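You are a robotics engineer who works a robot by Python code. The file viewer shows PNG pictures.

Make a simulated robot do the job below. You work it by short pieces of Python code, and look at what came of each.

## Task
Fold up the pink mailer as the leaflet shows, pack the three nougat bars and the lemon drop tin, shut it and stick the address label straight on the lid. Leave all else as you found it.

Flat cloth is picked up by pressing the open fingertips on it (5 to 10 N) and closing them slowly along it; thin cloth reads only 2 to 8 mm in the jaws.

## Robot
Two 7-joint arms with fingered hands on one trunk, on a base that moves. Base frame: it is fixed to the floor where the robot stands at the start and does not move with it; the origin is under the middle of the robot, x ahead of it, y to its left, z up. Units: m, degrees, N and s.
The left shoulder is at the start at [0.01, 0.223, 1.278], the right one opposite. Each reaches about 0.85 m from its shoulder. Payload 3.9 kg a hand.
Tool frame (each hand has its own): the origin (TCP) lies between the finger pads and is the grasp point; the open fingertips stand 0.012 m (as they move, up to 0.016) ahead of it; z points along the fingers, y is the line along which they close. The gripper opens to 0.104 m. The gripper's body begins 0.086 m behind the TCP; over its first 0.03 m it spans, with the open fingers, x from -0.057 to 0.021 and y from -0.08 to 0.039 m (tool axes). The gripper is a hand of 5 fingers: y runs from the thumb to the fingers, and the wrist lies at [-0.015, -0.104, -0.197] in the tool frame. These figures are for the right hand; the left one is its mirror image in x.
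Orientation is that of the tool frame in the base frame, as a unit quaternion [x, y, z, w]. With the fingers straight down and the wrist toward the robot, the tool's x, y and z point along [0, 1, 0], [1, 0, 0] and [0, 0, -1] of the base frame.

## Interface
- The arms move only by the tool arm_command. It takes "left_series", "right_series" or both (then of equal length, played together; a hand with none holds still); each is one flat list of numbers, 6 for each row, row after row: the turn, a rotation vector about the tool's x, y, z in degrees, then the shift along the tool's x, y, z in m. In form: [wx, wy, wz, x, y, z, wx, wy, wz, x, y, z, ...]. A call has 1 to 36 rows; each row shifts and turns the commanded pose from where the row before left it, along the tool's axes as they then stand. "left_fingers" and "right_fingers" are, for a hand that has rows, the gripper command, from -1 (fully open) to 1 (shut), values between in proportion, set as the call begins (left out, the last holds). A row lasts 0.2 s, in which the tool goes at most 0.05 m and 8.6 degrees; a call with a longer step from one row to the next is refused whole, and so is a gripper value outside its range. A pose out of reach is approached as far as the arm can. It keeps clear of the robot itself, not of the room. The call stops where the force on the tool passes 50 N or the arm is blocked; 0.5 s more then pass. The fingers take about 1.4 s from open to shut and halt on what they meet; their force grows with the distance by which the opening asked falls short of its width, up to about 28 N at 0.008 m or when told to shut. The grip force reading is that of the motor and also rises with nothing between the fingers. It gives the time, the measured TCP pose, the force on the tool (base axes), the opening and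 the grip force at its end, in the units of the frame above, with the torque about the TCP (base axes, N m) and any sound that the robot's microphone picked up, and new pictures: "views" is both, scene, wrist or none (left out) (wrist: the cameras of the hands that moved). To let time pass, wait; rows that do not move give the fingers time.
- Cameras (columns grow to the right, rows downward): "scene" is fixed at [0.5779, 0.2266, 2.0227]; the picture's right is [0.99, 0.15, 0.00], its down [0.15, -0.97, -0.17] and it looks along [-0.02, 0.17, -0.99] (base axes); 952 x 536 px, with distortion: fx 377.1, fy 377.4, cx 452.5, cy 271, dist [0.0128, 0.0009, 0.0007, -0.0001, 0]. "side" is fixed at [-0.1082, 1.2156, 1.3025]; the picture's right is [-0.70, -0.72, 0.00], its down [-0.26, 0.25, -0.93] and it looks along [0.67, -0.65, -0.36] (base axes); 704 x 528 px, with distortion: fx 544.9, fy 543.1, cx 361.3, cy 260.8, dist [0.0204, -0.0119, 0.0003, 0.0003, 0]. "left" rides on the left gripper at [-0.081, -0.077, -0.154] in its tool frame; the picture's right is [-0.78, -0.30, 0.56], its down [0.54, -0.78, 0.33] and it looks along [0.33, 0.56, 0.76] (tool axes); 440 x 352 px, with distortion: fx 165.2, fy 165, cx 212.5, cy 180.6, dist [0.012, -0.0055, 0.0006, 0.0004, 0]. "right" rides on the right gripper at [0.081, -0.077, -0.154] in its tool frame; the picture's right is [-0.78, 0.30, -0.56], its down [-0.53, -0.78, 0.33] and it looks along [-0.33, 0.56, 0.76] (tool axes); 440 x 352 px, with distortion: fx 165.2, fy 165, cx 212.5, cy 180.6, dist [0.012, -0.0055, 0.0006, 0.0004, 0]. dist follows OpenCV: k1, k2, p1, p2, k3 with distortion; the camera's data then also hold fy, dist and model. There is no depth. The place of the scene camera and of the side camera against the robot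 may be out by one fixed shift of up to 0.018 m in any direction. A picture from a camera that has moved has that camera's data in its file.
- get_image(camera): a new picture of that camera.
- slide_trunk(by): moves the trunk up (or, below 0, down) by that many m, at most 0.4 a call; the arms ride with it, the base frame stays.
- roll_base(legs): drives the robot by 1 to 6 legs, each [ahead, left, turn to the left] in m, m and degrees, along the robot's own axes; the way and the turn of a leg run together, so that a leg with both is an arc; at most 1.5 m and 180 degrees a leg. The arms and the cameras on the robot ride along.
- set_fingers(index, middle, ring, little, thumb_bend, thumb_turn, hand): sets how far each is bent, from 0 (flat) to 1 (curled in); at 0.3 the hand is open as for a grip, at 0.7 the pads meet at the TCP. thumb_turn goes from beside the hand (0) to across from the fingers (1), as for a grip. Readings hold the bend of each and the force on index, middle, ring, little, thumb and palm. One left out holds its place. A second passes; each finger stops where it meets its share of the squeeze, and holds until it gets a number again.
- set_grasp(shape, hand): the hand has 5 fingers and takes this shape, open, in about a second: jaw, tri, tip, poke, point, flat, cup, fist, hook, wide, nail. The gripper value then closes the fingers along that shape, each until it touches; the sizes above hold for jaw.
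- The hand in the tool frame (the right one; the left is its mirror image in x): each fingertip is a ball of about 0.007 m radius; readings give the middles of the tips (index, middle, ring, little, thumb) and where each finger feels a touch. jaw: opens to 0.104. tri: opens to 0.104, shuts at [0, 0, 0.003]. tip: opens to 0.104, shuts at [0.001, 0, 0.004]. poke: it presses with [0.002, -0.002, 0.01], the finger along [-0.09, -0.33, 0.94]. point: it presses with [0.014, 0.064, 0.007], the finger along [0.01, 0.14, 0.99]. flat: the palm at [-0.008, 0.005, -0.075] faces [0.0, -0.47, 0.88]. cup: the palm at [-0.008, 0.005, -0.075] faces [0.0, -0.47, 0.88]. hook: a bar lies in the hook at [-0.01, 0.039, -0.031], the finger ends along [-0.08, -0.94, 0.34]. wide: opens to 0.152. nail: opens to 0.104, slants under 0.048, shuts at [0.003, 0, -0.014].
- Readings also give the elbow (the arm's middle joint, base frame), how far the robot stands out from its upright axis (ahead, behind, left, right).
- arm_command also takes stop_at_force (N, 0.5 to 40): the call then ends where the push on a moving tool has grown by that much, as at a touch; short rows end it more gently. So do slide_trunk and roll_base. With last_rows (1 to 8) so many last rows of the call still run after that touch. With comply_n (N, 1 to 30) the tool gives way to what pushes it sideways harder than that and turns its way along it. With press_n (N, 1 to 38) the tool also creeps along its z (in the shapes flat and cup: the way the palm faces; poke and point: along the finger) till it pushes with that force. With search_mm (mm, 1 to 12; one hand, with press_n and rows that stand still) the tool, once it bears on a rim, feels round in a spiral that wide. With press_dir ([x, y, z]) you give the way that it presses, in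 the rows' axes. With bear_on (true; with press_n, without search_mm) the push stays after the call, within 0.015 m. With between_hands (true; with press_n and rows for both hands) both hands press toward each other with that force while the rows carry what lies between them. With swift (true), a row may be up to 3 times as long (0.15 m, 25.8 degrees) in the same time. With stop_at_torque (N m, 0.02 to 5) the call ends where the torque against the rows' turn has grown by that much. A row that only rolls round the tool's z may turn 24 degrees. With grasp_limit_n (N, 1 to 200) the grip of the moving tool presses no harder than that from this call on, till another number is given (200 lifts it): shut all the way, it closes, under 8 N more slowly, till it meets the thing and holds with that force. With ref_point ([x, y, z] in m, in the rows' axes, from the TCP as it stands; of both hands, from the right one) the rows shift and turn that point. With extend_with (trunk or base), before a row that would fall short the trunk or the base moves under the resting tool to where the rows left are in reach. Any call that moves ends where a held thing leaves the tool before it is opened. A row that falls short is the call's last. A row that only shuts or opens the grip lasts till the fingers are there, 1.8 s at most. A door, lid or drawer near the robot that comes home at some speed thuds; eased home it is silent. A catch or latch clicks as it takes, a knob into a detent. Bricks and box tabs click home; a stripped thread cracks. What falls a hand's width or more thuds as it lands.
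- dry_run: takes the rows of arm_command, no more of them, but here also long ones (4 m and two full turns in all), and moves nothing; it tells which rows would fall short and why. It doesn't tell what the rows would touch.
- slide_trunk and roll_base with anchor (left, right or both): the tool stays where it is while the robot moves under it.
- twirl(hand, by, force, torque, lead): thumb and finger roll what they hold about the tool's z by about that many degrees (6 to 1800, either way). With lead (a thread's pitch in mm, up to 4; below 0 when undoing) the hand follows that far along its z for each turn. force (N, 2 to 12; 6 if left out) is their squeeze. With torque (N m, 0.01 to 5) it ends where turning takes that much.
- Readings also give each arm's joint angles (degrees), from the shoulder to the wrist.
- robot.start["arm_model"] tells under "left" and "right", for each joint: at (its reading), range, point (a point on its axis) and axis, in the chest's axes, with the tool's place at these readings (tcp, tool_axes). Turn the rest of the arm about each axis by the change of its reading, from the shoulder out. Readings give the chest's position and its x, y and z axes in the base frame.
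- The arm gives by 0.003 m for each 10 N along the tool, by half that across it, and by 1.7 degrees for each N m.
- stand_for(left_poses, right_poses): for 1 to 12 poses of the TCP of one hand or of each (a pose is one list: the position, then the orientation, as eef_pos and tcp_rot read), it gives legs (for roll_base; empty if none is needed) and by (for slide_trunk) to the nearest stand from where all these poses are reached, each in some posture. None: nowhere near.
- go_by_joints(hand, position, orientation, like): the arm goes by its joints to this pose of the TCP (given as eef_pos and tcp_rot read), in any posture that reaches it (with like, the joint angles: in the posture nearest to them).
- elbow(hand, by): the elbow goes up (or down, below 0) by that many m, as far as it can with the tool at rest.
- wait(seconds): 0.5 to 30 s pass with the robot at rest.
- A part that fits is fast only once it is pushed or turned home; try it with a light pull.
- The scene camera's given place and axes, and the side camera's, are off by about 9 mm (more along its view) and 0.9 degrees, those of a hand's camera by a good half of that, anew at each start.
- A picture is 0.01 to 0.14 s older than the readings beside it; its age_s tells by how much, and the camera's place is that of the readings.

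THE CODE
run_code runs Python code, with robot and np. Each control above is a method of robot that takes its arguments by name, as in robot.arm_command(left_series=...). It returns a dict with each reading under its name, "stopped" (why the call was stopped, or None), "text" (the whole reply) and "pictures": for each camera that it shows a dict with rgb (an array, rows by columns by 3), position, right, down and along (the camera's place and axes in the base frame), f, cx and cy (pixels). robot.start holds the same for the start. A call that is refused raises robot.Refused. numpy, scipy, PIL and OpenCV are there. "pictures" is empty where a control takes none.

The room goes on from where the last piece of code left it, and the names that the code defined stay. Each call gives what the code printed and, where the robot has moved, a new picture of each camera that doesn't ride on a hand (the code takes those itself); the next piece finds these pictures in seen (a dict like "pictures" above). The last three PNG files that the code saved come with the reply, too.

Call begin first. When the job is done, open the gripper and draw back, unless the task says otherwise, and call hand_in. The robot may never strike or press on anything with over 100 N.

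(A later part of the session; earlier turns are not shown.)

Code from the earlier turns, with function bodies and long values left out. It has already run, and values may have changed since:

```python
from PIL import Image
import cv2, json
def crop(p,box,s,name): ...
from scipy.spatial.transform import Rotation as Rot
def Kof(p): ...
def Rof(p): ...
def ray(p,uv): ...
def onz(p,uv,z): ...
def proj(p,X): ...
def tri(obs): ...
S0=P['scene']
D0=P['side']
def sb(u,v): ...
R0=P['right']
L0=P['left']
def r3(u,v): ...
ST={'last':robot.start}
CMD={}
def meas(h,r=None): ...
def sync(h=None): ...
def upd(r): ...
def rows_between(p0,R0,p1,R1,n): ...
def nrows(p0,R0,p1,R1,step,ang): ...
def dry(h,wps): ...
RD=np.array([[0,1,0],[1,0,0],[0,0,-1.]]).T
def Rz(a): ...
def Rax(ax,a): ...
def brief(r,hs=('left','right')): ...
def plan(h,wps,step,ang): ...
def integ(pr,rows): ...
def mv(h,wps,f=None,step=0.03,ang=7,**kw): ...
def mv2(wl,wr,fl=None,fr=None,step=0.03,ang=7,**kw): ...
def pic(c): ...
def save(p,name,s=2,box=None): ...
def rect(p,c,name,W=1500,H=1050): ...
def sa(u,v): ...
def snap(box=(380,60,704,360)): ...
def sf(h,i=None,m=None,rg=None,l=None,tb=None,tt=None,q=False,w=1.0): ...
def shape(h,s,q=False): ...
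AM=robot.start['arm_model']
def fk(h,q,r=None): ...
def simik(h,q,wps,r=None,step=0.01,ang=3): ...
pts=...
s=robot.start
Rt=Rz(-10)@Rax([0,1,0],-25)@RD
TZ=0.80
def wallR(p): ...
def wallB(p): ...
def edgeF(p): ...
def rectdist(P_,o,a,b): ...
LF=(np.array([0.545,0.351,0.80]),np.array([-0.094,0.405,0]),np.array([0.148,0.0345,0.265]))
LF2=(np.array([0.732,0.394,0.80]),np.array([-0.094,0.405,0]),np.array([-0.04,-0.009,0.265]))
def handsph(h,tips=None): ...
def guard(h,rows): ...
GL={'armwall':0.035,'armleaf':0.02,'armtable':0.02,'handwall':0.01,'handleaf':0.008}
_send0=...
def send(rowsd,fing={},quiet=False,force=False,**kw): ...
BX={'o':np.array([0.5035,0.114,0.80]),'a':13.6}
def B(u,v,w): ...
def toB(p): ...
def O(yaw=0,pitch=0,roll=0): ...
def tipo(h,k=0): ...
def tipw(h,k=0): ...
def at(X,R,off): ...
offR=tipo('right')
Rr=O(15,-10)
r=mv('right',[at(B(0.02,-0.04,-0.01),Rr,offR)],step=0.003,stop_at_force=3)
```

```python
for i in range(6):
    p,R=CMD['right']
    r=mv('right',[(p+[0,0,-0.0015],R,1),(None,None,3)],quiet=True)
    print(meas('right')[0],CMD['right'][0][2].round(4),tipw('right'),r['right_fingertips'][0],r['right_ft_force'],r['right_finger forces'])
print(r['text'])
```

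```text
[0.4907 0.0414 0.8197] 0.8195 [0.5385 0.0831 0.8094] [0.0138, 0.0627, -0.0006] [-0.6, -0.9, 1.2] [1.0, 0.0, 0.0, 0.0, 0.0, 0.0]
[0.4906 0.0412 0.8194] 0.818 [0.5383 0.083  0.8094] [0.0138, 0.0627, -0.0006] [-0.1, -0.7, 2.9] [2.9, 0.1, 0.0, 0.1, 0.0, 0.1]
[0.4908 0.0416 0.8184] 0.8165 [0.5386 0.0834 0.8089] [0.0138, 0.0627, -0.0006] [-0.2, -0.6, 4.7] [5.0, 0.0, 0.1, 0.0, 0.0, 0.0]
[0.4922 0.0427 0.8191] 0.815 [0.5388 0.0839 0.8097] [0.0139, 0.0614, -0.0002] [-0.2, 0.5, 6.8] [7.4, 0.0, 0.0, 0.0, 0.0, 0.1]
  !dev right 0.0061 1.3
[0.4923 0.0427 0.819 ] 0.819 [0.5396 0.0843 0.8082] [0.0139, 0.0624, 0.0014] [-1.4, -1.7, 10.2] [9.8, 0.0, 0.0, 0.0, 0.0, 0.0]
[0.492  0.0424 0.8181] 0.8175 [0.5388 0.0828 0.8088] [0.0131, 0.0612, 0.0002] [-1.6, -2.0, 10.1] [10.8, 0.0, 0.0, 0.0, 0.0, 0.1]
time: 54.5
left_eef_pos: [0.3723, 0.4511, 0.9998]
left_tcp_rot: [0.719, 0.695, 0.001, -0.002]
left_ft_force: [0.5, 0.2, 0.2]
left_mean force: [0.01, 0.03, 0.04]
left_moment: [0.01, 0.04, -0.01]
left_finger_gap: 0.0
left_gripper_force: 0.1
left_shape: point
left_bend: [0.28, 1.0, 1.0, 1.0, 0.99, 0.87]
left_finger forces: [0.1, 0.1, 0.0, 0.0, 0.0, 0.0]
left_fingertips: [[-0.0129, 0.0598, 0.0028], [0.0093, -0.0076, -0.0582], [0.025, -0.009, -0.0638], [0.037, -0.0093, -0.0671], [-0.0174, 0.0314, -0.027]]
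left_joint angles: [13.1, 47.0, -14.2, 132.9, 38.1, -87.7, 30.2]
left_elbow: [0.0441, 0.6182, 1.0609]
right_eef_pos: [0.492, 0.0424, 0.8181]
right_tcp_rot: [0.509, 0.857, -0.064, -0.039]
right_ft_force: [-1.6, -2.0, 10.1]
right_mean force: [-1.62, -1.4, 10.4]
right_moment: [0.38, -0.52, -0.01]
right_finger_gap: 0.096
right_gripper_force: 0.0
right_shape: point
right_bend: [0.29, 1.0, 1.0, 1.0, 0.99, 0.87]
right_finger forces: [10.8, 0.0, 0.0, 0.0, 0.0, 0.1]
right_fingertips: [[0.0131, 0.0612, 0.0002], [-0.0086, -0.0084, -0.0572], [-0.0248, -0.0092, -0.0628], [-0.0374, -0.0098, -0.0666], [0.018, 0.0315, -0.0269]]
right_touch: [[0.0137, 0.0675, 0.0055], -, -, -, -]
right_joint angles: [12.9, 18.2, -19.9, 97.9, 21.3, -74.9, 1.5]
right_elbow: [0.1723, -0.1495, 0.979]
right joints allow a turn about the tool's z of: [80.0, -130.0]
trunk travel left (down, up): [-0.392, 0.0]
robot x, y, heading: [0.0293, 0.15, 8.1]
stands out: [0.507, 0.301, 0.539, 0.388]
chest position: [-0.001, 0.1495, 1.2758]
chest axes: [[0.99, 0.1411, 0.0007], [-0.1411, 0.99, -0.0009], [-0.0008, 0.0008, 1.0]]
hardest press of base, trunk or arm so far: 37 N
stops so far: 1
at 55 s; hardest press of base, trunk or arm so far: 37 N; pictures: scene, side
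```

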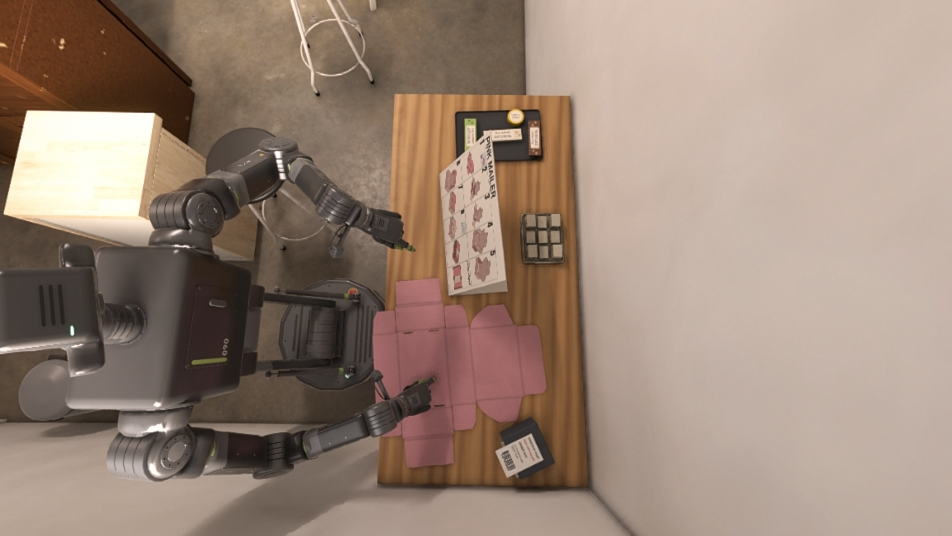

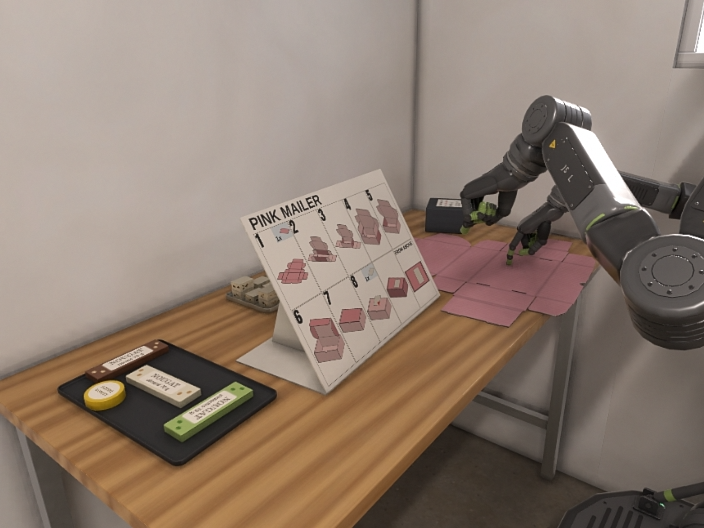

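```python
def _send0(rowsd,fing={},quiet=False,**kw):
    n=len(list(rowsd.values())[0])
    for i in range(0,n,36):
        a={h+'_series':[float(x) for x in np.ravel(rw[i:i+36])] for h,rw in rowsd.items()}
        for h,f in fing.items():
            if f is not None: a[h+'_fingers']=float(f)
        r=upd(robot.arm_command(**a,**kw))
        for h,rw in rowsd.items():
            CMD[h]=integ(CMD[h],rw[i:i+36])
            pm,Rm=meas(h); e=np.linalg.norm(pm-CMD[h][0]); ea=np.degrees(np.linalg.norm(Rot.from_matrix(Rm.T@CMD[h][1]).as_rotvec()))
            F=np.linalg.norm(r[h+'_ft_force'])
            if r['stopped'] or 'press_n' in kw or 'comply_n' in kw: sync(h)
            elif F<1.6 and (e>0.003 or ea>1.2):
                if e>0.005 or ea>2: print('  !dev',h,round(e,4),round(ea,1))
                sync(h)
            elif e>0.012: print('  !dev under load',h,round(e,4),round(ea,1),round(F,1))
        if r['stopped']: break
    if not quiet or r['stopped']: brief(r,tuple(rowsd))
    return r
def brief(r,hs=('left','right')):
    s=[]
    for h in hs:
        p,R=meas(h,r); tp=p+R@np.array(r[h+'_fingertips'][0])
        s.append(f"{h[0].upper()} tcpB={toB(p).round(3)} idxB={toB(tp).round(4)} F={np.array(r.get(h+'_mean force',r[h+'_ft_force'])).round(1)} ff={r[h+'_finger forces']} q={np.round(r[h+'_joint angles']).astype(int)}"+(f" elw={wallR(np.array(r[h+'_elbow'])):.2f}" if h=='right' else ''))
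    ex=[l for l in r['text'].split('\n') if l and not any(l.startswith(k) for k in ('left_','right_','time','trunk','robot x','stands','chest','left joints','right joints','hardest','stops so','stopped'))]
    print(f"t={r['time']} {('STOP '+r['stopped'][:110]) if r['stopped'] else ''} {ex or ''} "+"\n  ".join(s))
CMD['right']=(CMD['right'][0]-[0,0,0.0055],CMD['right'][1])
p,R=CMD['right']; mv('right',[(p+[0,0,0.05],R)])
CAL=[('scene',S0),('side',D0),('left',L0),('right',R0)]
for pos,R in [(B(-0.05,-0.14,0.07),O(10,-10)),(B(-0.06,-0.08,0.14),O(-15,-10)),(B(-0.10,-0.10,0.10),O(15,10))]:
    mv('right',[(pos,R)]); robot.wait(seconds=0.5); CAL.append(('right',pic('right')))
mv('right',[(B(-0.10,-0.17,0.16),O(0,0))])
for pos,R in [(B(-0.10,0.20,0.14),O(-15,-5)),(B(-0.05,0.14,0.07),O(-20,-10)),(B(-0.06,0.10,0.13),O(5,-10)),(B(-0.10,0.14,0.10),O(-20,10))]:
    mv('left',[(pos,R)]); robot.wait(seconds=0.5); CAL.append(('left',pic('left')))
def ortho(p,z=0.802,u0=-0.2,u1=0.42,v0=-0.32,v1=0.32,res=0.001):
    us=np.arange(u0,u1,res);vs=np.arange(v1,v0,-res);U,V=np.meshgrid(us,vs)
    X=np.stack([U,V,np.zeros_like(U)],-1).reshape(-1,3)@Rz(BX['a']).T+[BX['o'][0],BX['o'][1],z]
    c=(X-np.array(p['position']))@Rof(p);x=c[:,0]/c[:,2];y=c[:,1]/c[:,2];k1,k2,p1,p2,k3=p['dist'];r2=x*x+y*y
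    f=1+k1*r2+k2*r2*r2;xd=x*f+2*p1*x*y+p2*(r2+2*x*x);yd=y*f+p1*(r2+2*y*y)+2*p2*x*y
    mu=(xd*p['f']+p['cx']);mv_=(yd*p['fy']+p['cy']);bad=(c[:,2]<0.01)|(r2>4);mu[bad]=-10
    return cv2.remap(np.asarray(p['rgb']).astype(np.uint8),mu.reshape(U.shape).astype(np.float32),mv_.reshape(U.shape).astype(np.float32),cv2.INTER_CUBIC)
os_=[ortho(CAL[i][1]) for i in (0,4,8,10)]
Image.fromarray(np.vstack([np.hstack(os_[:2]),np.hstack(os_[2:])])).save('a.png')
```

```text
t=55.4   R tcpB=[-0.029 -0.067  0.063] idxB=[ 0.028  -0.0376  0.0512] F=[-0.1 -0.2  0.5] ff=[0.1, 0.1, 0.0, 0.0, 0.0, 0.1] q=[ 16  19 -20 103  23 -84   3] elw=0.12
Traceback (most recent call last):
  File "code13", line 32, in <module>
    mv('right',[(pos,R)]); robot.wait(seconds=0.5); CAL.append(('right',pic('right')))
    ~~^^^^^^^^^^^^^^^^^^^
  File "code5", line 36, in mv
    rows,_=plan(h,wps,step,ang); return send({h:rows},{h:f},**kw)
                                        ~~~~^^^^^^^^^^^^^^^^^^^^^
  File "code11", line 51, in send
    if bad and not force: raise RuntimeError(f'guard {h} {bad} q={q}')
                          ^^^^^^^^^^^^^^^^^^^^^^^^^^^^^^^^^^^^^^^^^^^^
RuntimeError: guard right {'armwall': 0.028} q=[ 11.2465  25.8149 -11.1922 106.9092  27.954  -84.1211   2.661 ]
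at 55 s; hardest press of base, trunk or arm so far: 37 N; pictures: scene, side
```

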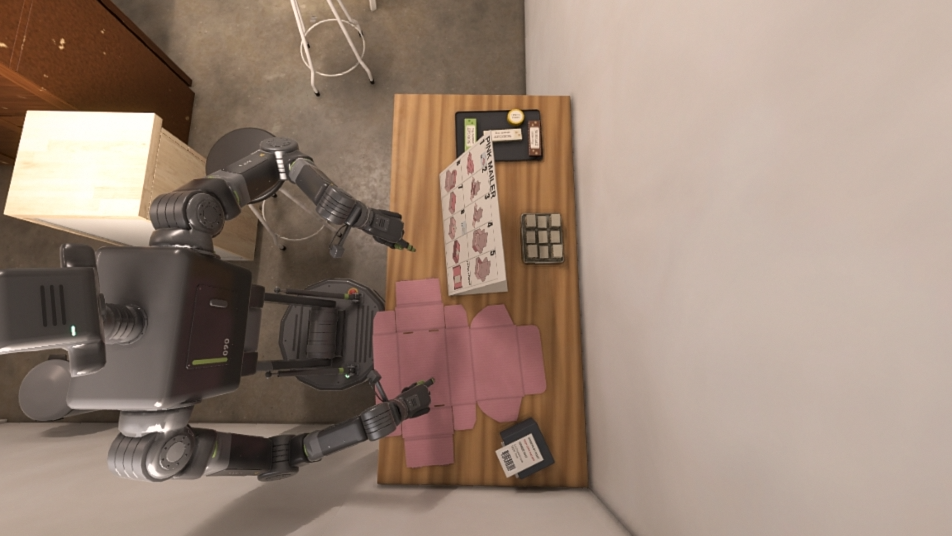

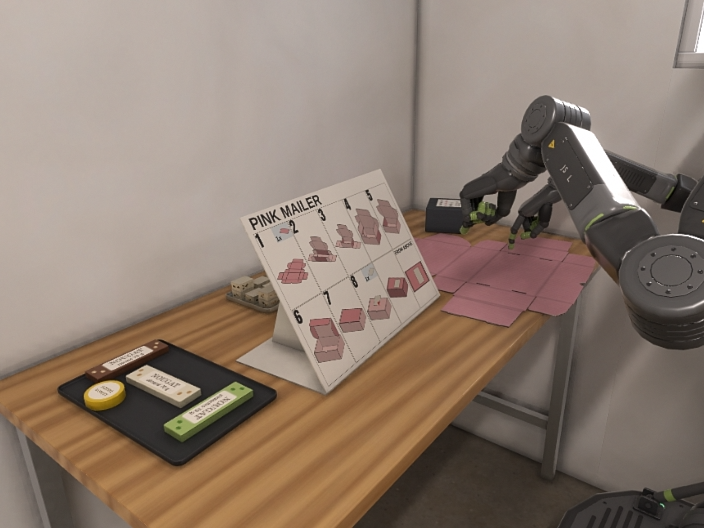

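```python
print('stool feet',onz(S0,(283,248),0),onz(S0,(341,234),0),'cab',onz(S0,(255,260),0),onz(S0,(258,222),0))
mv('left',[(B(-0.10,0.22,0.16),O(-15,-5))])
r=upd(robot.roll_base(legs=[[0.01,0.07,-5]])); sync(); brief(r); print(r['robot x, y, heading'])
CAL=[('scene',S0),('side',D0),('left',L0),('right',R0)]
for pos,R in [(B(-0.05,-0.12,0.07),O(5,-10)),(B(-0.06,-0.08,0.14),O(-15,-10)),(B(-0.10,-0.10,0.10),O(10,10))]:
    mv('right',[(pos,R)]); robot.wait(seconds=0.5); CAL.append(('right',pic('right')))
mv('right',[(B(-0.10,-0.17,0.16),O(-10,0))])
for pos,R in [(B(-0.10,0.20,0.14),O(-15,-5)),(B(-0.05,0.14,0.07),O(-25,-10)),(B(-0.06,0.12,0.13),O(-5,-10)),(B(-0.10,0.14,0.10),O(-25,10))]:
    mv('left',[(pos,R)]); robot.wait(seconds=0.5); CAL.append(('left',pic('left')))
def ortho(p,z=0.802,u0=-0.2,u1=0.42,v0=-0.32,v1=0.32,res=0.001):
    us=np.arange(u0,u1,res);vs=np.arange(v1,v0,-res);U,V=np.meshgrid(us,vs)
    X=np.stack([U,V,np.zeros_like(U)],-1).reshape(-1,3)@Rz(BX['a']).T+[BX['o'][0],BX['o'][1],z]
    c=(X-np.array(p['position']))@Rof(p);x=c[:,0]/c[:,2];y=c[:,1]/c[:,2];k1,k2,p1,p2,k3=p['dist'];r2=x*x+y*y
    f=1+k1*r2+k2*r2*r2;xd=x*f+2*p1*x*y+p2*(r2+2*x*x);yd=y*f+p1*(r2+2*y*y)+2*p2*x*y
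    mu=(xd*p['f']+p['cx']);mv_=(yd*p['fy']+p['cy']);bad=(c[:,2]<0.01)|(r2>4);mu[bad]=-10
    return cv2.remap(np.asarray(p['rgb']).astype(np.uint8),mu.reshape(U.shape).astype(np.float32),mv_.reshape(U.shape).astype(np.float32),cv2.INTER_CUBIC)
os_=[ortho(CAL[i][1]) for i in (0,4,8,10)]
Image.fromarray(np.vstack([np.hstack(os_[:2]),np.hstack(os_[2:])])).save('a.png')
```

```text
stool feet [-0.4113  0.5564  0.    ] [-0.1134  0.6813  0.    ] cab [-0.5464  0.4684  0.    ] [-0.5804  0.6803  0.    ]
t=57.8   L tcpB=[-0.097  0.219  0.159] idxB=[-0.0427  0.1918  0.1507] F=[-0.3  0.1  0. ] ff=[0.0, 0.1, 0.1, 0.1, 0.1, 0.0] q=[  21   26  -40  133   16 -103   42]
t=59.5   L tcpB=[-0.072  0.259  0.158] idxB=[-0.0211  0.2265  0.1501] F=[0.3 0.2 1.5] ff=[0.0, 0.1, 0.0, 0.0, 0.0, 0.0] q=[  20   26  -40  133   16 -103   42]
  R tcpB=[-0.028 -0.035  0.061] idxB=[ 0.0313 -0.0107  0.0497] F=[ 0.5  0.4 -0.8] ff=[0.1, 0.1, 0.0, 0.0, 0.0, 0.0] q=[ 16  19 -20 103  23 -84   3] elw=0.17
[0.034, 0.2237, 3.3]
t=61.2   R tcpB=[-0.051 -0.118  0.07 ] idxB=[ 0.01   -0.0988  0.0585] F=[ 0.5  0.1 -0.1] ff=[0.0, 0.0, 0.0, 0.0, 0.0, 0.0] q=[ 12  27 -10 105  30 -84   1] elw=0.13
t=62.8   R tcpB=[-0.06  -0.079  0.141] idxB=[ 0.0038 -0.0824  0.129 ] F=[-0.2  0.  -0.5] ff=[0.0, 0.0, 0.0, 0.0, 0.1, 0.1] q=[  16   20  -12  118   15 -103   24] elw=0.17
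t=64.9   R tcpB=[-0.101 -0.098  0.101] idxB=[-0.0417 -0.0737  0.1119] F=[0.5 0.2 0.4] ff=[0.0, 0.0, 0.1, 0.0, 0.0, 0.1] q=[-11  33  -2 124  34 -60  -1] elw=0.11
t=66.7   R tcpB=[-0.101 -0.168  0.16 ] idxB=[-0.0359 -0.1662  0.16  ] F=[-0.3 -0.3  0.1] ff=[0.1, 0.1, 0.0, 0.0, 0.1, 0.0] q=[  2  34   4 126  30 -87  16] elw=0.10
t=68.4   L tcpB=[-0.1   0.2   0.14] idxB=[-0.0457  0.172   0.132 ] F=[-0.3 -0.2 -0.6] ff=[0.0, 0.0, 0.0, 0.0, 0.0, 0.0] q=[  20   16  -50  128    3 -107   48]
t=70.4   L tcpB=[-0.049  0.14   0.071] idxB=[-0.0019  0.1041  0.0576] F=[0.1 1.  0.5] ff=[0.1, 0.0, 0.0, 0.1, 0.1, 0.1] q=[ 26  10 -51 104  10 -91  39]
t=71.9   L tcpB=[-0.059  0.118  0.131] idxB=[-0.0018  0.1008  0.1184] F=[0.1 0.3 0.4] ff=[0.0, 0.0, 0.0, 0.0, 0.0, 0.0] q=[  28    0  -50  106    0 -109   55]
t=73.8   L tcpB=[-0.1    0.141  0.101] idxB=[-0.052   0.1038  0.1094] F=[-0.5  1.1  0.5] ff=[0.0, 0.0, 0.0, 0.1, 0.1, 0.1] q=[ 18  18 -64 122 -13 -84  52]
at 74 s; hardest press of base, trunk or arm so far: 37 N; pictures: scene, side, a.png
```

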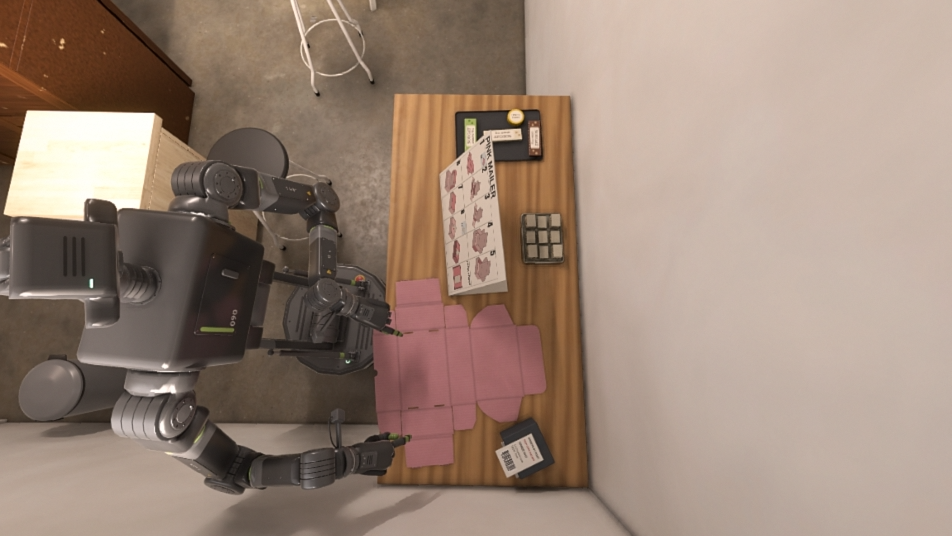

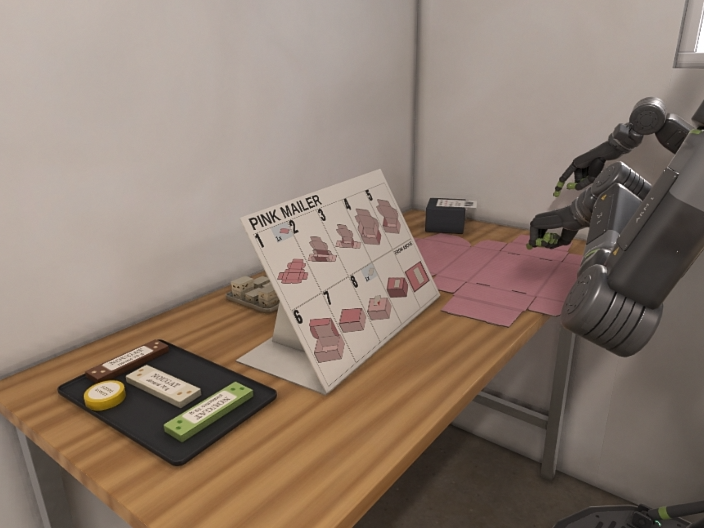

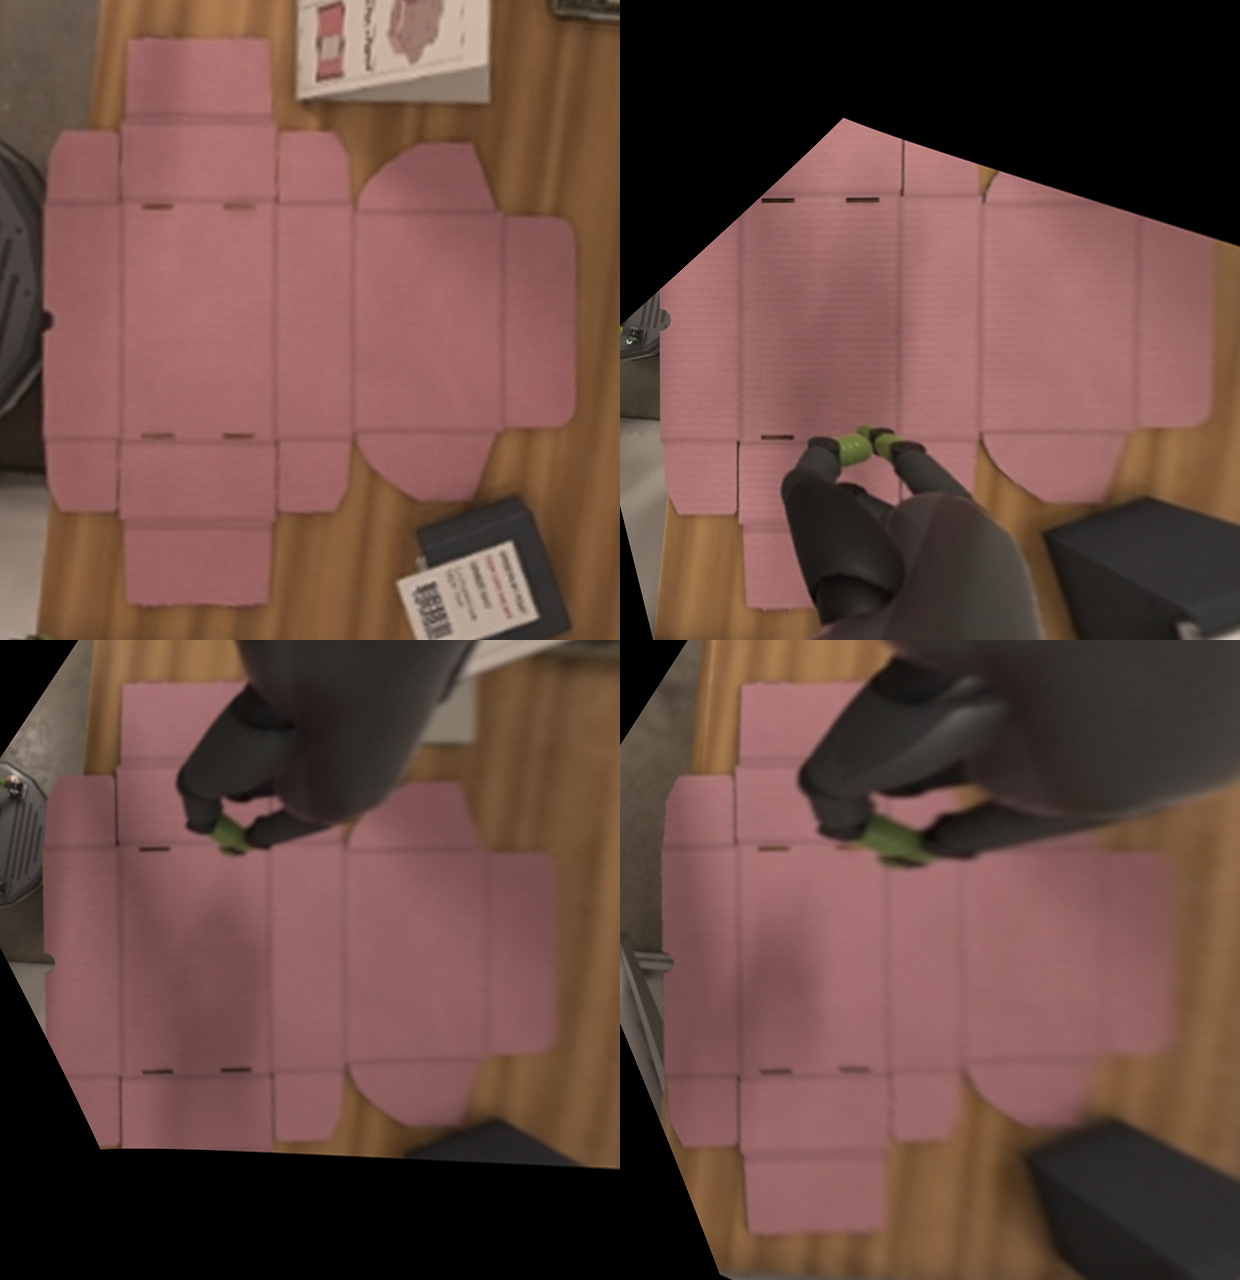

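```python
from scipy.optimize import least_squares
COR={c:np.zeros(6) for c in ('scene','side','left','right')}
def cor(c,p,x=None):
    x=COR[c] if x is None else x
    R=Rof(p);U,_,Vt=np.linalg.svd(R);R=U@Vt
    q=dict(p);R2=R@Rot.from_rotvec(x[:3]).as_matrix();q['position']=np.array(p['position'])+R@x[3:]
    q['right'],q['down'],q['along']=R2.T;return q
FE=[(157,207),(240,207),(158,436),(238,436),(47,321),(121,203),(276,204),(120,439),(275,439),(355,208),(354,435),(128,40),(270,40),(126,603),(270,603),(121,130),(277,130),(119,513),(275,513),(500,213),(499,430),(570,222),(570,421),(472,144),(472,498),(60,132),(58,511),(338,132),(336,511)]
def feat(im):
    im=im.astype(np.float32)+4;g=np.log(im.mean(2));c=np.log(im[...,2])-np.log(im[...,1])
    g=cv2.GaussianBlur(g,(0,0),1.6)-cv2.GaussianBlur(g,(0,0),8);c=cv2.GaussianBlur(c,(0,0),1.6)
    return np.dstack([g*1.5,c]).astype(np.float32)
def px2w(x,y): return np.r_[(BX['o']+Rz(BX['a'])@[-0.2+x/1000,0.32-y/1000,0])[:2],0.802]
ref=feat(ortho(S0));hw=18
for it,sr in enumerate([24,12,6]):
    obs=[]
    ref=feat(ortho(cor('scene',S0)))
    fe=[toB(onz(cor('scene',S0),proj(S0,px2w(*f))[0],0.802)) for f in FE]
    fe=[(int(round((f[0]+0.2)*1000)),int(round((0.32-f[1])*1000))) for f in fe]
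    for i,(c,p) in enumerate(CAL):
        pc=cor(c,p);o=ortho(pc);F=feat(o)
        for j,(x,y) in enumerate(fe):
            if i==0: obs.append((i,j,proj(pc,px2w(x,y))[0]));continue
            if min(x,y)-hw-sr<0 or x+hw+sr>=620 or y+hw+sr>=640: continue
            m=cv2.matchTemplate(F[y-hw-sr:y+hw+sr+1,x-hw-sr:x+hw+sr+1],ref[y-hw:y+hw+1,x-hw:x+hw+1],cv2.TM_CCOEFF_NORMED)
            _,mx,_,(a,b)=cv2.minMaxLoc(m)
            if mx<0.78 or a in(0,2*sr) or b in (0,2*sr): continue
            xx,yy=x+a-sr,y+b-sr
            if o[yy-hw:yy+hw,xx-hw:xx+hw].max(2).min()<8: continue
            da=0.5*(m[b,a-1]-m[b,a+1])/(m[b,a-1]-2*mx+m[b,a+1]);db=0.5*(m[b-1,a]-m[b+1,a])/(m[b-1,a]-2*mx+m[b+1,a])
            obs.append((i,j,proj(pc,px2w(xx+da,yy+db))[0]))
    names=list(COR);X0=np.array([px2w(*f)[:2] for f in fe])
    oi=np.array([o[0] for o in obs]);oj=np.array([o[1] for o in obs]);ouv=np.array([o[2] for o in obs])
    def res(x):
        X=np.c_[x[24:].reshape(-1,2),np.full(len(FE),0.802)];out=[]
        for i,(c,p) in enumerate(CAL):
            k=names.index(c);s=oi==i
            if s.any(): out.append((proj(cor(c,p,x[6*k:6*k+6]),X[oj[s]])-ouv[s]).ravel()/0.5)
        for k,c in enumerate(names):
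            sg=(0.012,0.009) if c in('scene','side') else (0.007,0.004)
            out.append(x[6*k:6*k+3]/sg[0]);out.append(x[6*k+3:6*k+6]/sg[1])
        return np.concatenate(out)
    s=least_squares(res,np.r_[np.concatenate([COR[c] for c in names]),X0.ravel()],loss='soft_l1',x_scale=0.01)
    for k,c in enumerate(names): COR[c]=s.x[6*k:6*k+6]
    print(len(obs),np.bincount(oi),'median px',np.median(np.abs(s.fun[:-24]))*0.5)
for c in COR: print(c,np.degrees(COR[c][:3]),COR[c][3:])
XF=s.x[24:].reshape(-1,2)
print(np.array([toB(np.r_[x,0.802])[:2] for x in XF]).T)
os_=[ortho(cor(*CAL[i])) for i in (0,4,8,1)]
Image.fromarray(np.vstack([np.hstack(os_[:2]),np.hstack(os_[2:])])).resize((930,960)).save('a.png')
```

```text
171 [29  7  8 14 11 14 17 21 15 18 17] median px 0.17399788944490524
195 [29 18 10 16 12 14 19 22 16 19 20] median px 0.1724022715127802
193 [29 18 10 16 12 14 18 22 16 19 19] median px 0.1715975458494512
scene [-0.0461 -0.0294 -0.6079] [ 0.001   0.0012 -0.0031]
side [-0.2891  0.1006  0.6209] [-0.0038 -0.0026  0.0005]
left [ 0.8901 -0.0259  0.0027] [-0.0033 -0.001  -0.0027]
right [-0.334   0.3674 -0.7335] [ 0.0014 -0.0016  0.0086]
[[-0.0408  0.0423 -0.0384  0.0423 -0.1492 -0.0773  0.0781 -0.0757  0.0788  0.1574  0.1594 -0.0724  0.0704 -0.0679  0.0756 -0.0785  0.0785 -0.0758  0.0798
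   0.3026  0.3031  0.3735  0.3757  0.2749  0.2781 -0.1393 -0.1371  0.1389  0.141 ]
 [ 0.1088  0.1093 -0.1207 -0.1195 -0.0075  0.1115  0.1131 -0.1239 -0.1226  0.1093 -0.1178  0.2761  0.2769 -0.2893 -0.2873  0.185   0.1873 -0.1983 -0.1967
   0.1057 -0.1111  0.098  -0.101   0.175  -0.18    0.1828 -0.1974  0.1858 -0.1943]]
at 74 s; hardest press of base, trunk or arm so far: 37 N; pictures: a.png
```

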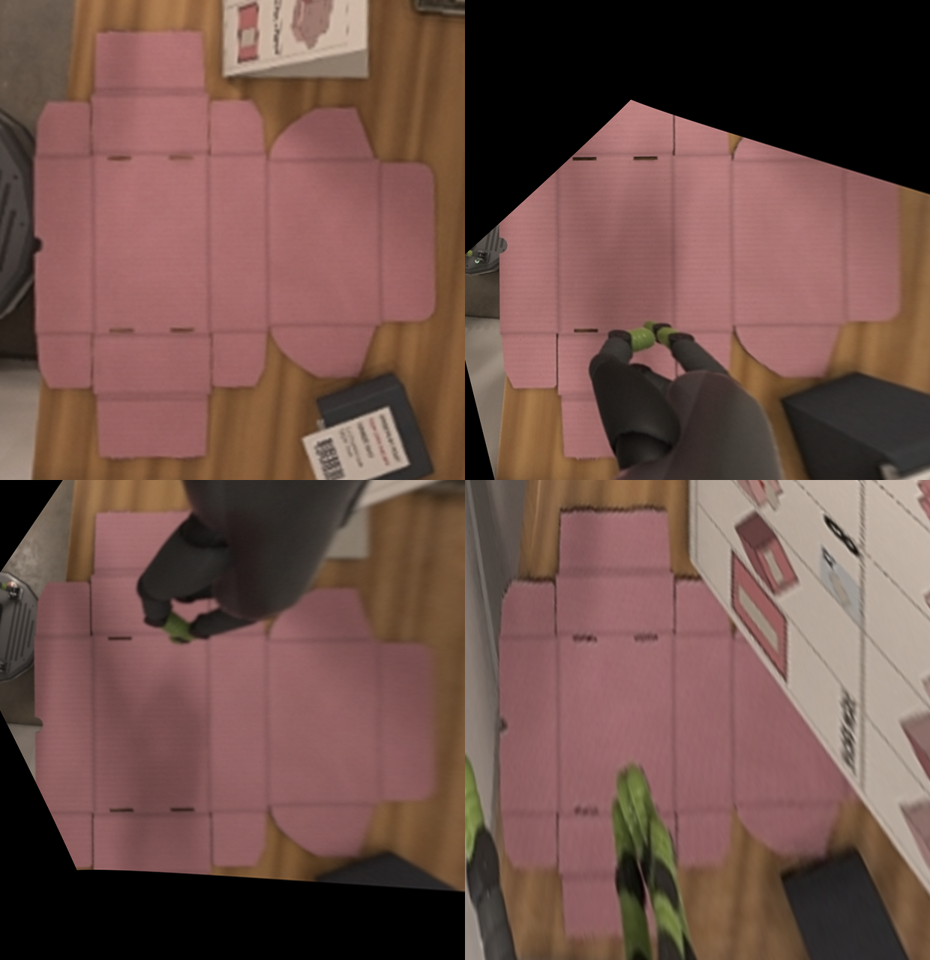

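```python
BX['o']=B(0.001,-0.0055,0);BX['a']+=0.5
print(BX)
def pic(c):
    r=robot.get_image(camera=c); return cor(c,r['pictures'][c])
S0c=cor('scene',S0);D0c=cor('side',D0)
for k in ('tabFR','tabBR','tabF','leaf','leafB'): print(k,onz(S0c,sb(*pts[k]) if isinstance(pts,dict) else sb(*{'tabFR':(86,1122),'tabBR':(1140,1138),'tabF':(135,0),'leaf':(445,180),'leafB':(738,157)}[k]),0.80))
print(onz(S0c,(394,94),0.8),onz(S0c,(570,96),0.8))
print(tri([(S0c,(439.5,174)),(D0c,(326,393))]),tri([(S0c,(491,130)),(D0c,(240,218))]),tri([(S0c,(505.5,280)),(D0c,(380,169))]))
def grid(o,u0,v1,res,st=0.02):
    o=o.copy();H,W=o.shape[:2]
    for u in np.arange(np.ceil(u0/st)*st,u0+W*res,st):
        x=int(round((u-u0)/res));cv2.line(o,(x,0),(x,8),(255,255,0),1);cv2.putText(o,f'{u*1000:.0f}',(x-10,20),0,0.35,(255,255,255),1)
        for v in np.arange(np.floor(v1/st)*st,v1-H*res,-st): cv2.circle(o,(x,int(round((v1-v)/res))),1,(0,255,255),-1)
    for v in np.arange(np.floor(v1/st)*st,v1-H*res,-st):
        y=int(round((v1-v)/res));cv2.putText(o,f'{v*1000:.0f}',(0,y+4),0,0.35,(255,255,255),1)
    return o
o=ortho(cor(*CAL[3]),u0=-0.17,u1=0.39,v0=-0.30,v1=0.02,res=0.0004)
Image.fromarray(grid(o,-0.17,0.02,0.0004)).save('a.png')
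def prof(p,axis,fix,rng,w=0.012):
    if axis=='u': o=ortho(p,u0=rng[0],u1=rng[1],v0=fix-w,v1=fix+w,res=0.0002).astype(float).mean(0);t=rng[0]+np.arange(len(o))*0.0002
    else: o=ortho(p,u0=fix-w,u1=fix+w,v0=rng[0],v1=rng[1],res=0.0002).astype(float).mean(1);t=rng[1]-np.arange(len(o))*0.0002
    from scipy.ndimage import gaussian_filter1d as gf
    from scipy.signal import find_peaks
    g=o.mean(1);d=gf(g,40)-gf(g,4);c=np.abs(np.gradient(gf(np.log(o[:,2]+4)-np.log(o[:,1]+4),5)))
    print(axis,fix,'creases',(t[find_peaks(d,height=2.2,distance=12)[0]]*1000).round(1),'edges',(t[find_peaks(c,height=0.006,distance=20)[0]]*1000).round(1))
for p in (S0c,cor(*CAL[3]),cor(*CAL[5])):
    prof(p,'u',-0.05,(-0.17,0.39));prof(p,'v',0.0,(-0.3,0.3));prof(p,'v',0.11,(-0.3,0.3));prof(p,'v',0.25,(-0.2,0.2));prof(p,'v',0.335,(-0.2,0.2));prof(p,'u',-0.24,(-0.1,0.1));print()
```

```text
{'o': array([0.5058, 0.1089, 0.8   ]), 'a': 14.1}
tabFR [ 0.4263 -0.2428  0.8   ]
tabBR [ 1.0498 -0.151   0.8   ]
tabF [0.3258 0.4339 0.8   ]
leaf [0.5477 0.3485 0.8   ]
leafB [0.7342 0.3939 0.8   ]
[0.2398 1.0299 0.8   ] [0.861 1.122 0.8  ]
(array([0.4505, 0.7575, 0.802 ]), [0.0008, 0.0008]) (array([0.5971, 0.7926, 1.0645]), [0.0006, 0.0006]) (array([0.693 , 0.3848, 1.0646]), [0.0002, 0.0002])
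u -0.05 creases [-158.6  -76.8   77.   155.4  305.2  381.4] edges [379.]
v 0.0 creases [ 286.4  207.2  199.8  121.6 -120.6 -200.6 -205.8 -286. ] edges [ 284.6 -284.4]
v 0.11 creases [ 279.   243.8  220.6  194.2  119.  -117.4 -193.8] edges [ 222.4  192.4 -192.2]
v 0.25 creases [ 182.6  110.8 -109.6 -182.4] edges [ 180.8 -180.6 -196.4]
v 0.335 creases [ 109.2 -108.4] edges [ 107.2 -106.6]
u -0.24 creases [-82.2 -76.8  75.4  98. ] edges [-74.6  73.6]

u -0.05 creases [-157.4  -77.    76.6  154.8  304.2  382.8] edges [-155.6  379.4]
v 0.0 creases [  77.6 -119.8 -198.6 -205.  -284.8] edges [-283.]
v 0.11 creases [ 133.  -116.8 -192.6] edges [-191.]
v 0.25 creases [ 179.6  110.  -109.  -181.2] edges [-179.6 -196.8]
v 0.335 creases [ 136.2  107.6 -107.4 -176. ] edges [ 136.   106.  -105.6 -175. ]
u -0.24 creases [-84.2 -74.4  75.2  93.2] edges [-73.4  73.6]

u -0.05 creases [-158.4  -77.4   76.6  155.2  305.   382.2] edges [-156.8  379.8]
v 0.0 creases [ 175.4  122.2 -126.4 -191.2] edges []
v 0.11 creases [ 220.6  193.   119.  -116.8 -174.8 -233.4] edges [220.2 191.8]
v 0.25 creases [ 186.6  181.8  111.  -109.  -181.6] edges [ 186.4  180.  -180.2 -197.4]
v 0.335 creases [ 119.2  108.4 -107.8 -185.6] edges [ 119.   107.  -106.  -181.8]
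u -0.24 creases [-86.  -67.   29.8  54.4  75.8  96.6] edges [-74.6]
at 74 s; hardest press of base, trunk or arm so far: 37 N; pictures: a.png
```

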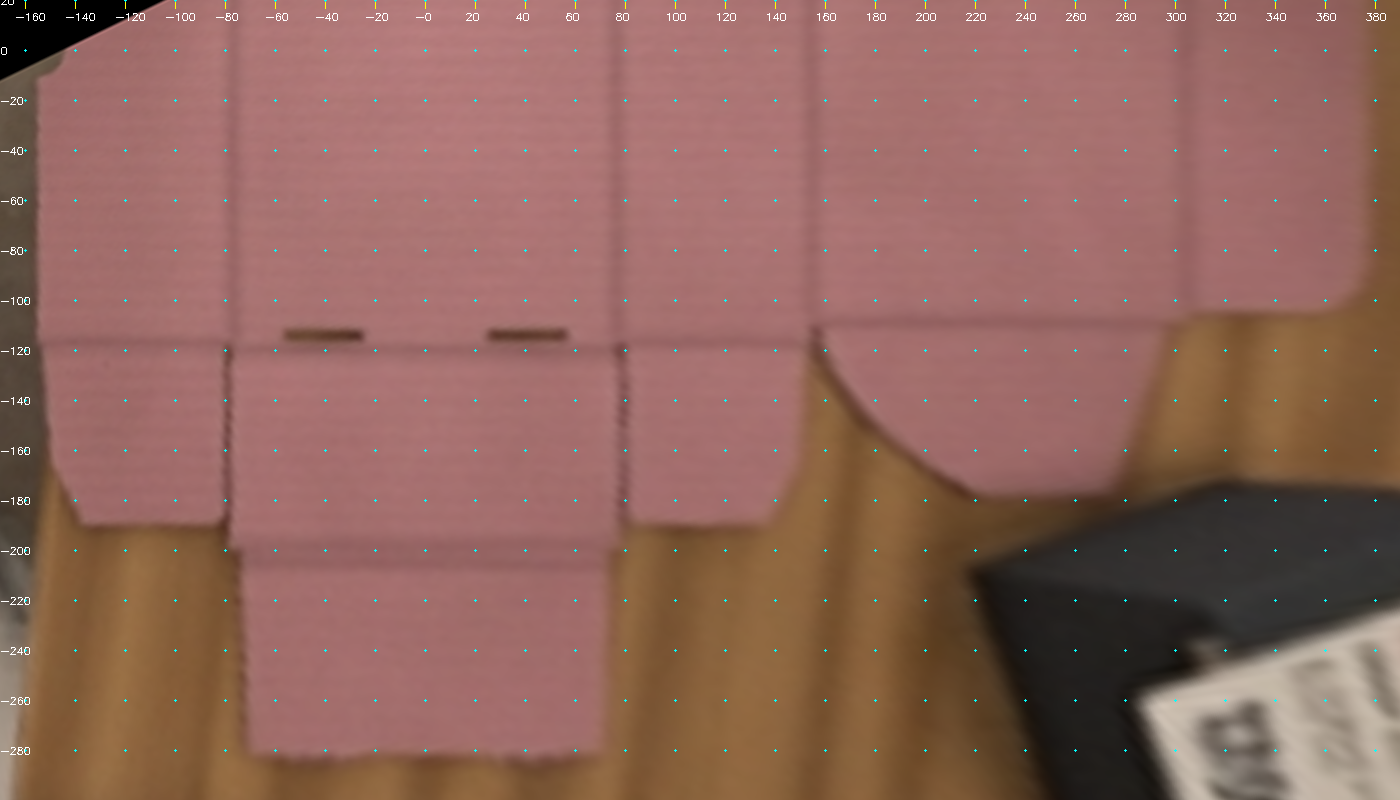

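```python
def wallR(p): return ((p[...,1]+0.238)-0.147*(p[...,0]-0.426))/np.hypot(1,0.147)
def wallB(p): return ((1.048-p[...,0])-0.148*(p[...,1]+0.151))/np.hypot(1,0.148)
def edgeF(p): return ((p[...,0]-0.4263)+0.1475*(p[...,1]+0.2428))/np.hypot(1,0.1475)
ANG={k:0. for k in 'F B L T EFL EFR EBL EBR SL SR ML MR IL IR WL WR'.split()}
def _d():
    D={}
    D['base']=(None,None,None,[(-77,-120.5),(77,-120.5),(77,120.5),(-77,120.5)])
    D['F']=('base',(-77,0),(0,1),[(-77,-117.5),(-77,117.5),(-155.5,117.5),(-155.5,-117.5)])
    D['B']=('base',(77,0),(0,-1),[(77,-117.5),(77,117.5),(155,117.5),(155,-117.5)])
    D['L']=('B',(155,0),(0,-1),[(155,-110),(155,110),(305,110),(305,-110)])
    D['T']=('L',(305,0),(0,-1),[(305,-106),(305,106),(365,106),(375,101),(379,92),(379,-92),(375,-101),(365,-106)])
    for n,s in (('L',1),('R',-1)):
        ax=(s,0)
        D['EF'+n]=('F',(0,s*117.5),ax,[(-81,s*117.5),(-81,s*191),(-138,s*191),(-150,s*166),(-154,s*117.5)])
        D['EB'+n]=('B',(0,s*117.5),ax,[(81,s*117.5),(81,s*191),(138,s*191),(150,s*166),(154,s*117.5)])
        D['S'+n]=('base',(0,s*120.5),ax,[(-77,s*120.5),(77,s*120.5),(77,s*199.5),(-77,s*199.5)])
        D['M'+n]=('S'+n,(0,s*199.5),ax,[(-74,s*199.5),(74,s*199.5),(74,s*206),(-74,s*206)])
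        D['I'+n]=('M'+n,(0,s*206),ax,[(-74,s*206),(74,s*206),(71.5,s*282),(-71.5,s*282)])
        D['W'+n]=('L',(0,s*110),ax,[(158,s*110),(163,s*128),(177,s*148),(198,s*166),(222,s*179),(275,s*179),(297,s*110)])
    return D
PD=_d()
def frames(A):
    T={}
    for k,(par,h,ax,poly) in PD.items():
        if par is None: T[k]=(Rax([0,1,0],A.get('tilt',0)),np.array([0.077,0,0.001])-Rax([0,1,0],A.get('tilt',0))@[0.077,0,0]);continue
        R,t=T[par];hp=np.r_[h,0]/1000;Rj=Rax(np.r_[ax,0],A[k]);T[k]=(R@Rj,t+R@(hp-Rj@hp))
    return T
def pp(k,uv,A=None,off=0,**ch):
    A=dict(A or ANG);A.update(ch);R,t=frames(A)[k];return B(*(R@np.array([uv[0]/1000,uv[1]/1000,off])+t))
def polys(A=None):
    T=frames(A or ANG);Rb=Rz(BX['a'])
    return {k:(np.c_[np.array(PD[k][3])/1000,np.zeros(len(PD[k][3]))]@T[k][0].T+T[k][1])@Rb.T+BX['o'] for k in PD}
def polydist(P_,poly):
    n=np.cross(poly[1]-poly[0],poly[2]-poly[1]);n/=np.linalg.norm(n);d=np.full(len(P_),9.);ins=np.ones(len(P_),bool)
    for a,b in zip(poly,np.roll(poly,-1,0)):
        e=b-a;s=np.clip((P_-a)@e/(e@e),0,1);d=np.minimum(d,np.linalg.norm(P_-a-s[:,None]*e,axis=1));ins&=np.cross(e,P_-a)@n>=0
    return np.where(ins,np.abs((P_-poly[0])@n),d)
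def clear(h,pose,A=None,thr=0.006,tips=None,**ch):
    A=dict(A or ANG);A.update(ch)
    S,nm=handsph(h,tips);W=S[:,:3]@pose[1].T+pose[0];out={}
    ds={k:polydist(W,pl)-S[:,3]-0.001 for k,pl in polys(A).items()}
    ds['table']=np.hypot(np.maximum(-edgeF(W),0),np.maximum(np.maximum(W[:,2]-TZ,TZ-0.03-W[:,2]),0))-S[:,3]
    for k,d in ds.items():
        for part in set(nm):
            m=min(x for x,n in zip(d,nm) if n==part)
            if m<thr: out[k+':'+part]=int(round(m*1000))
    return out
def hh(pl,pr):
    a,_=handsph('left');b,_=handsph('right');A_=a[:,:3]@pl[1].T+pl[0];B_=b[:,:3]@pr[1].T+pr[0]
    return round(float((np.linalg.norm(A_[:,None]-B_[None],axis=2)-a[:,3][:,None]-b[:,3][None]).min()),3)
def over(p,box=None,s=3,A=None,draw=True,only=None):
    H,W=p['rgb'].shape[:2];box=box or (0,0,W,H)
    im=cv2.resize(np.asarray(p['rgb']).astype(np.uint8)[box[1]:box[3],box[0]:box[2]],None,fx=s,fy=s,interpolation=cv2.INTER_CUBIC)
    if draw:
        for k,pl in polys(A).items():
            if only and k not in only: continue
            for a,b in zip(pl,np.roll(pl,-1,0)):
                X=np.linspace(a,b,max(2,int(np.linalg.norm(b-a)/0.006)));c=(X-p['position'])@Rof(p);X=X[(c[:,2]>0.02)&(np.hypot(c[:,0],c[:,1])<2*c[:,2])]
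                if len(X):
                    for uv in (proj(p,X)-box[:2]+0.5)*s-0.5: cv2.circle(im,(int(round(uv[0])),int(round(uv[1]))),1,(0,255,255),-1)
    return im
PIC={}
def look(cams=('scene','side','left','right'),draw=True,A=None,only=None,fresh=True,name='a.png'):
    ims=[]
    for c in cams:
        if fresh: PIC[c]=pic(c)
        p=PIC[c]
        if c=='scene': im=over(p,(340,275,560,475),3,A,draw,only)[:528]if False else over(p,(340,282,560,458),3,A,draw,only)
        elif c=='side': im=over(p,(400,160,620,336),3,A,draw,only)
        else: im=over(p,None,1.5,A,draw,only)
        ims.append(im)
    if len(ims)%2 and len(ims)>1: ims.append(np.zeros_like(ims[0]))
    Image.fromarray(np.vstack([np.hstack(ims[i:i+2]) for i in range(0,len(ims),2)])).save(name)
mv('left',[(B(-0.16,0.18,0.10),O(-35,5))],quiet=True)
sf('left',0); offL=tipo('left')
def arcF(th,v=50,r=60,o=0.008): return pp('F',(-77-r,v),off=-o,F=th)
print(edgeF(arcF(0)))
Rr=O(15,-15);hold=at(B(0.01,-0.06,0.009),Rr,offR)
print(clear('right',hold,F=90),clear('right',hold,F=125))
for th,pi in [(0,18),(30,15),(60,5),(90,0),(125,-5)]:
    ps=at(arcF(th),O(-35,pi),offL);print(th,clear('left',ps,F=th),hh(ps,hold))
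print(dry('left',[at(B(-0.19,0.06,0.0),O(-35,18),offL),at(B(-0.18,0.05,-0.025),O(-35,18),offL),at(arcF(0),O(-35,18),offL),at(arcF(90),O(-35,0),offL)])['text'])
```

```text
[0.0, 1.0, 1.0, 1.0, 0.99, 0.87] [[-0.0115, 0.0968, -0.0239], [0.0093, -0.0076, -0.0582], [0.025, -0.009, -0.0638], [0.037, -0.0093, -0.0671], [-0.0174, 0.0314, -0.027]] [0.0, 0.0, 0.0, 0.0, 0.0, 0.1]
-0.01136091769083613
{'base:idx': 1, 'table:idx': 3} {'base:idx': 1, 'F:ring': -1, 'F:mid': -5, 'F:thumb': 1, 'EFR:ring': 3, 'table:idx': 3}
0 {'F:idx': -6, 'table:idx': 4} 0.163
30 {'F:idx': 0} 0.152
60 {'F:idx': 0} 0.134
90 {'F:idx': 0} 0.117
125 {'F:idx': 0} 0.104
every row is in reach
left fingertips at the last pose, as now bent (base frame): [[0.411, 0.136, 0.862], [0.322, 0.193, 0.896], [0.326, 0.208, 0.901], [0.329, 0.22, 0.905], [0.348, 0.154, 0.865]]
at 78 s; hardest press of base, trunk or arm so far: 37 N; pictures: scene, side
```

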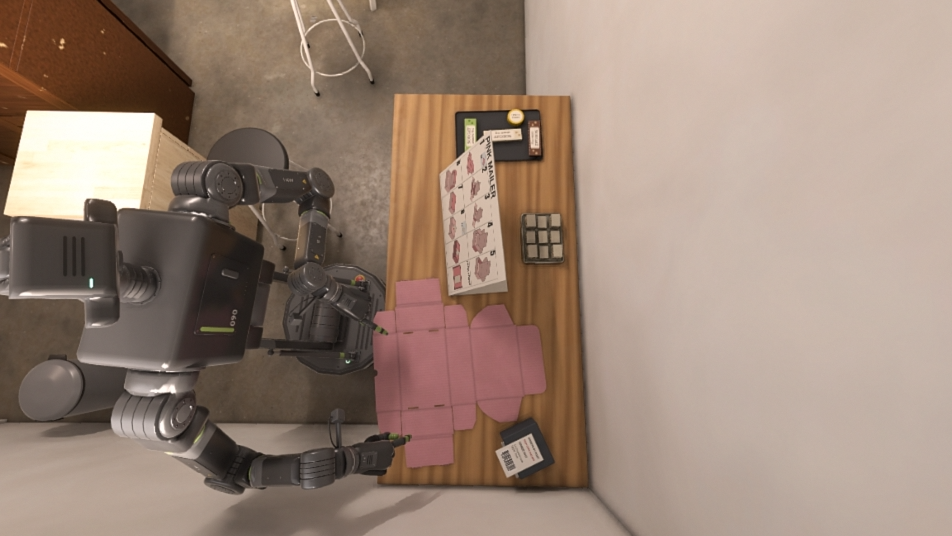

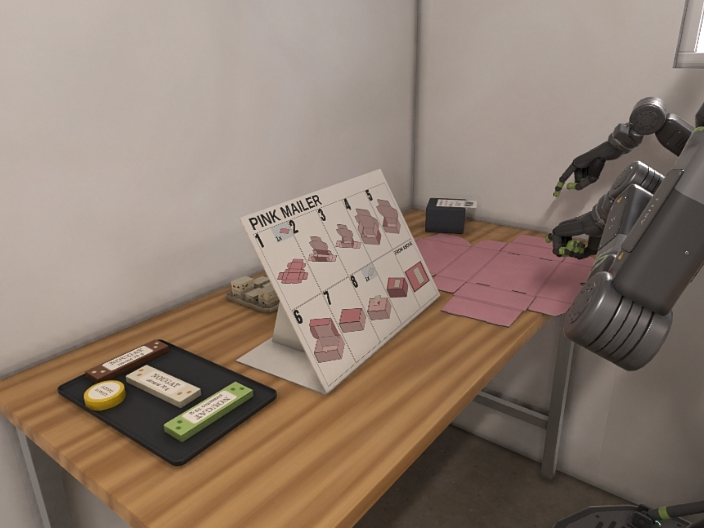

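```python
def press(h,X,R,F=6,k=0,hover=0.012,off=None):
    off=tipo(h,k) if off is None else off
    mv(h,[at(np.array(X)+[0,0,hover],R,off)],quiet=True)
    for i in range(8):
        r=ST['last'];f=np.array(r.get(h+'_mean force',r[h+'_ft_force']))[2]
        if f>F-1.0: break
        gap=tipw(h,k)[2]-X[2]
        d=max(gap,0)+(F-max(f,0))/1600 if f<0.8 else (F-f)/1600
        p,Rc=CMD[h];mv(h,[(p-[0,0,d],Rc,max(1,int(d/0.004))),(None,None,3)],quiet=True)
    brief(ST['last'],(h,))
Rr=O(12,-20)
mv('right',[at(B(0.02,-0.06,0.06),Rr,offR)],quiet=True)
press('right',B(0.02,-0.06,0.0093),Rr,7)
Rl=O(-35,18)
mv('left',[at(B(-0.19,0.06,0.04),Rl,offL),at(B(-0.18,0.05,-0.025),Rl,offL),at(B(-0.139,0.05,-0.02),Rl,offL)],step=0.02)
look()
```

```text
t=81.7   R tcpB=[-0.035 -0.082  0.031] idxB=[ 0.0192 -0.0555  0.01  ] F=[-1.2 -0.1  6. ] ff=[6.0, 0.0, 0.0, 0.0, 0.0, 0.1] q=[ 22  25 -23  91  32 -84  -2] elw=0.15
  !dev left 0.0833 1.4
t=85.0  ["left hand out of reach, approached as far as the arm can: row 8 (row 8: the arm would meet the robot's body; short by 0.014 m and 1.0 degrees)"] L tcpB=[-0.243  0.123 -0.002] idxB=[-0.1794  0.0647  0.0485] F=[ 0.3 -0.5 -0.5] ff=[0.0, 0.1, 0.0, 0.0, 0.0, 0.0] q=[  7  20 -87 112 -42 -70  72]
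at 85 s; hardest press of base, trunk or arm so far: 37 N; pictures: scene, side, a.png
```

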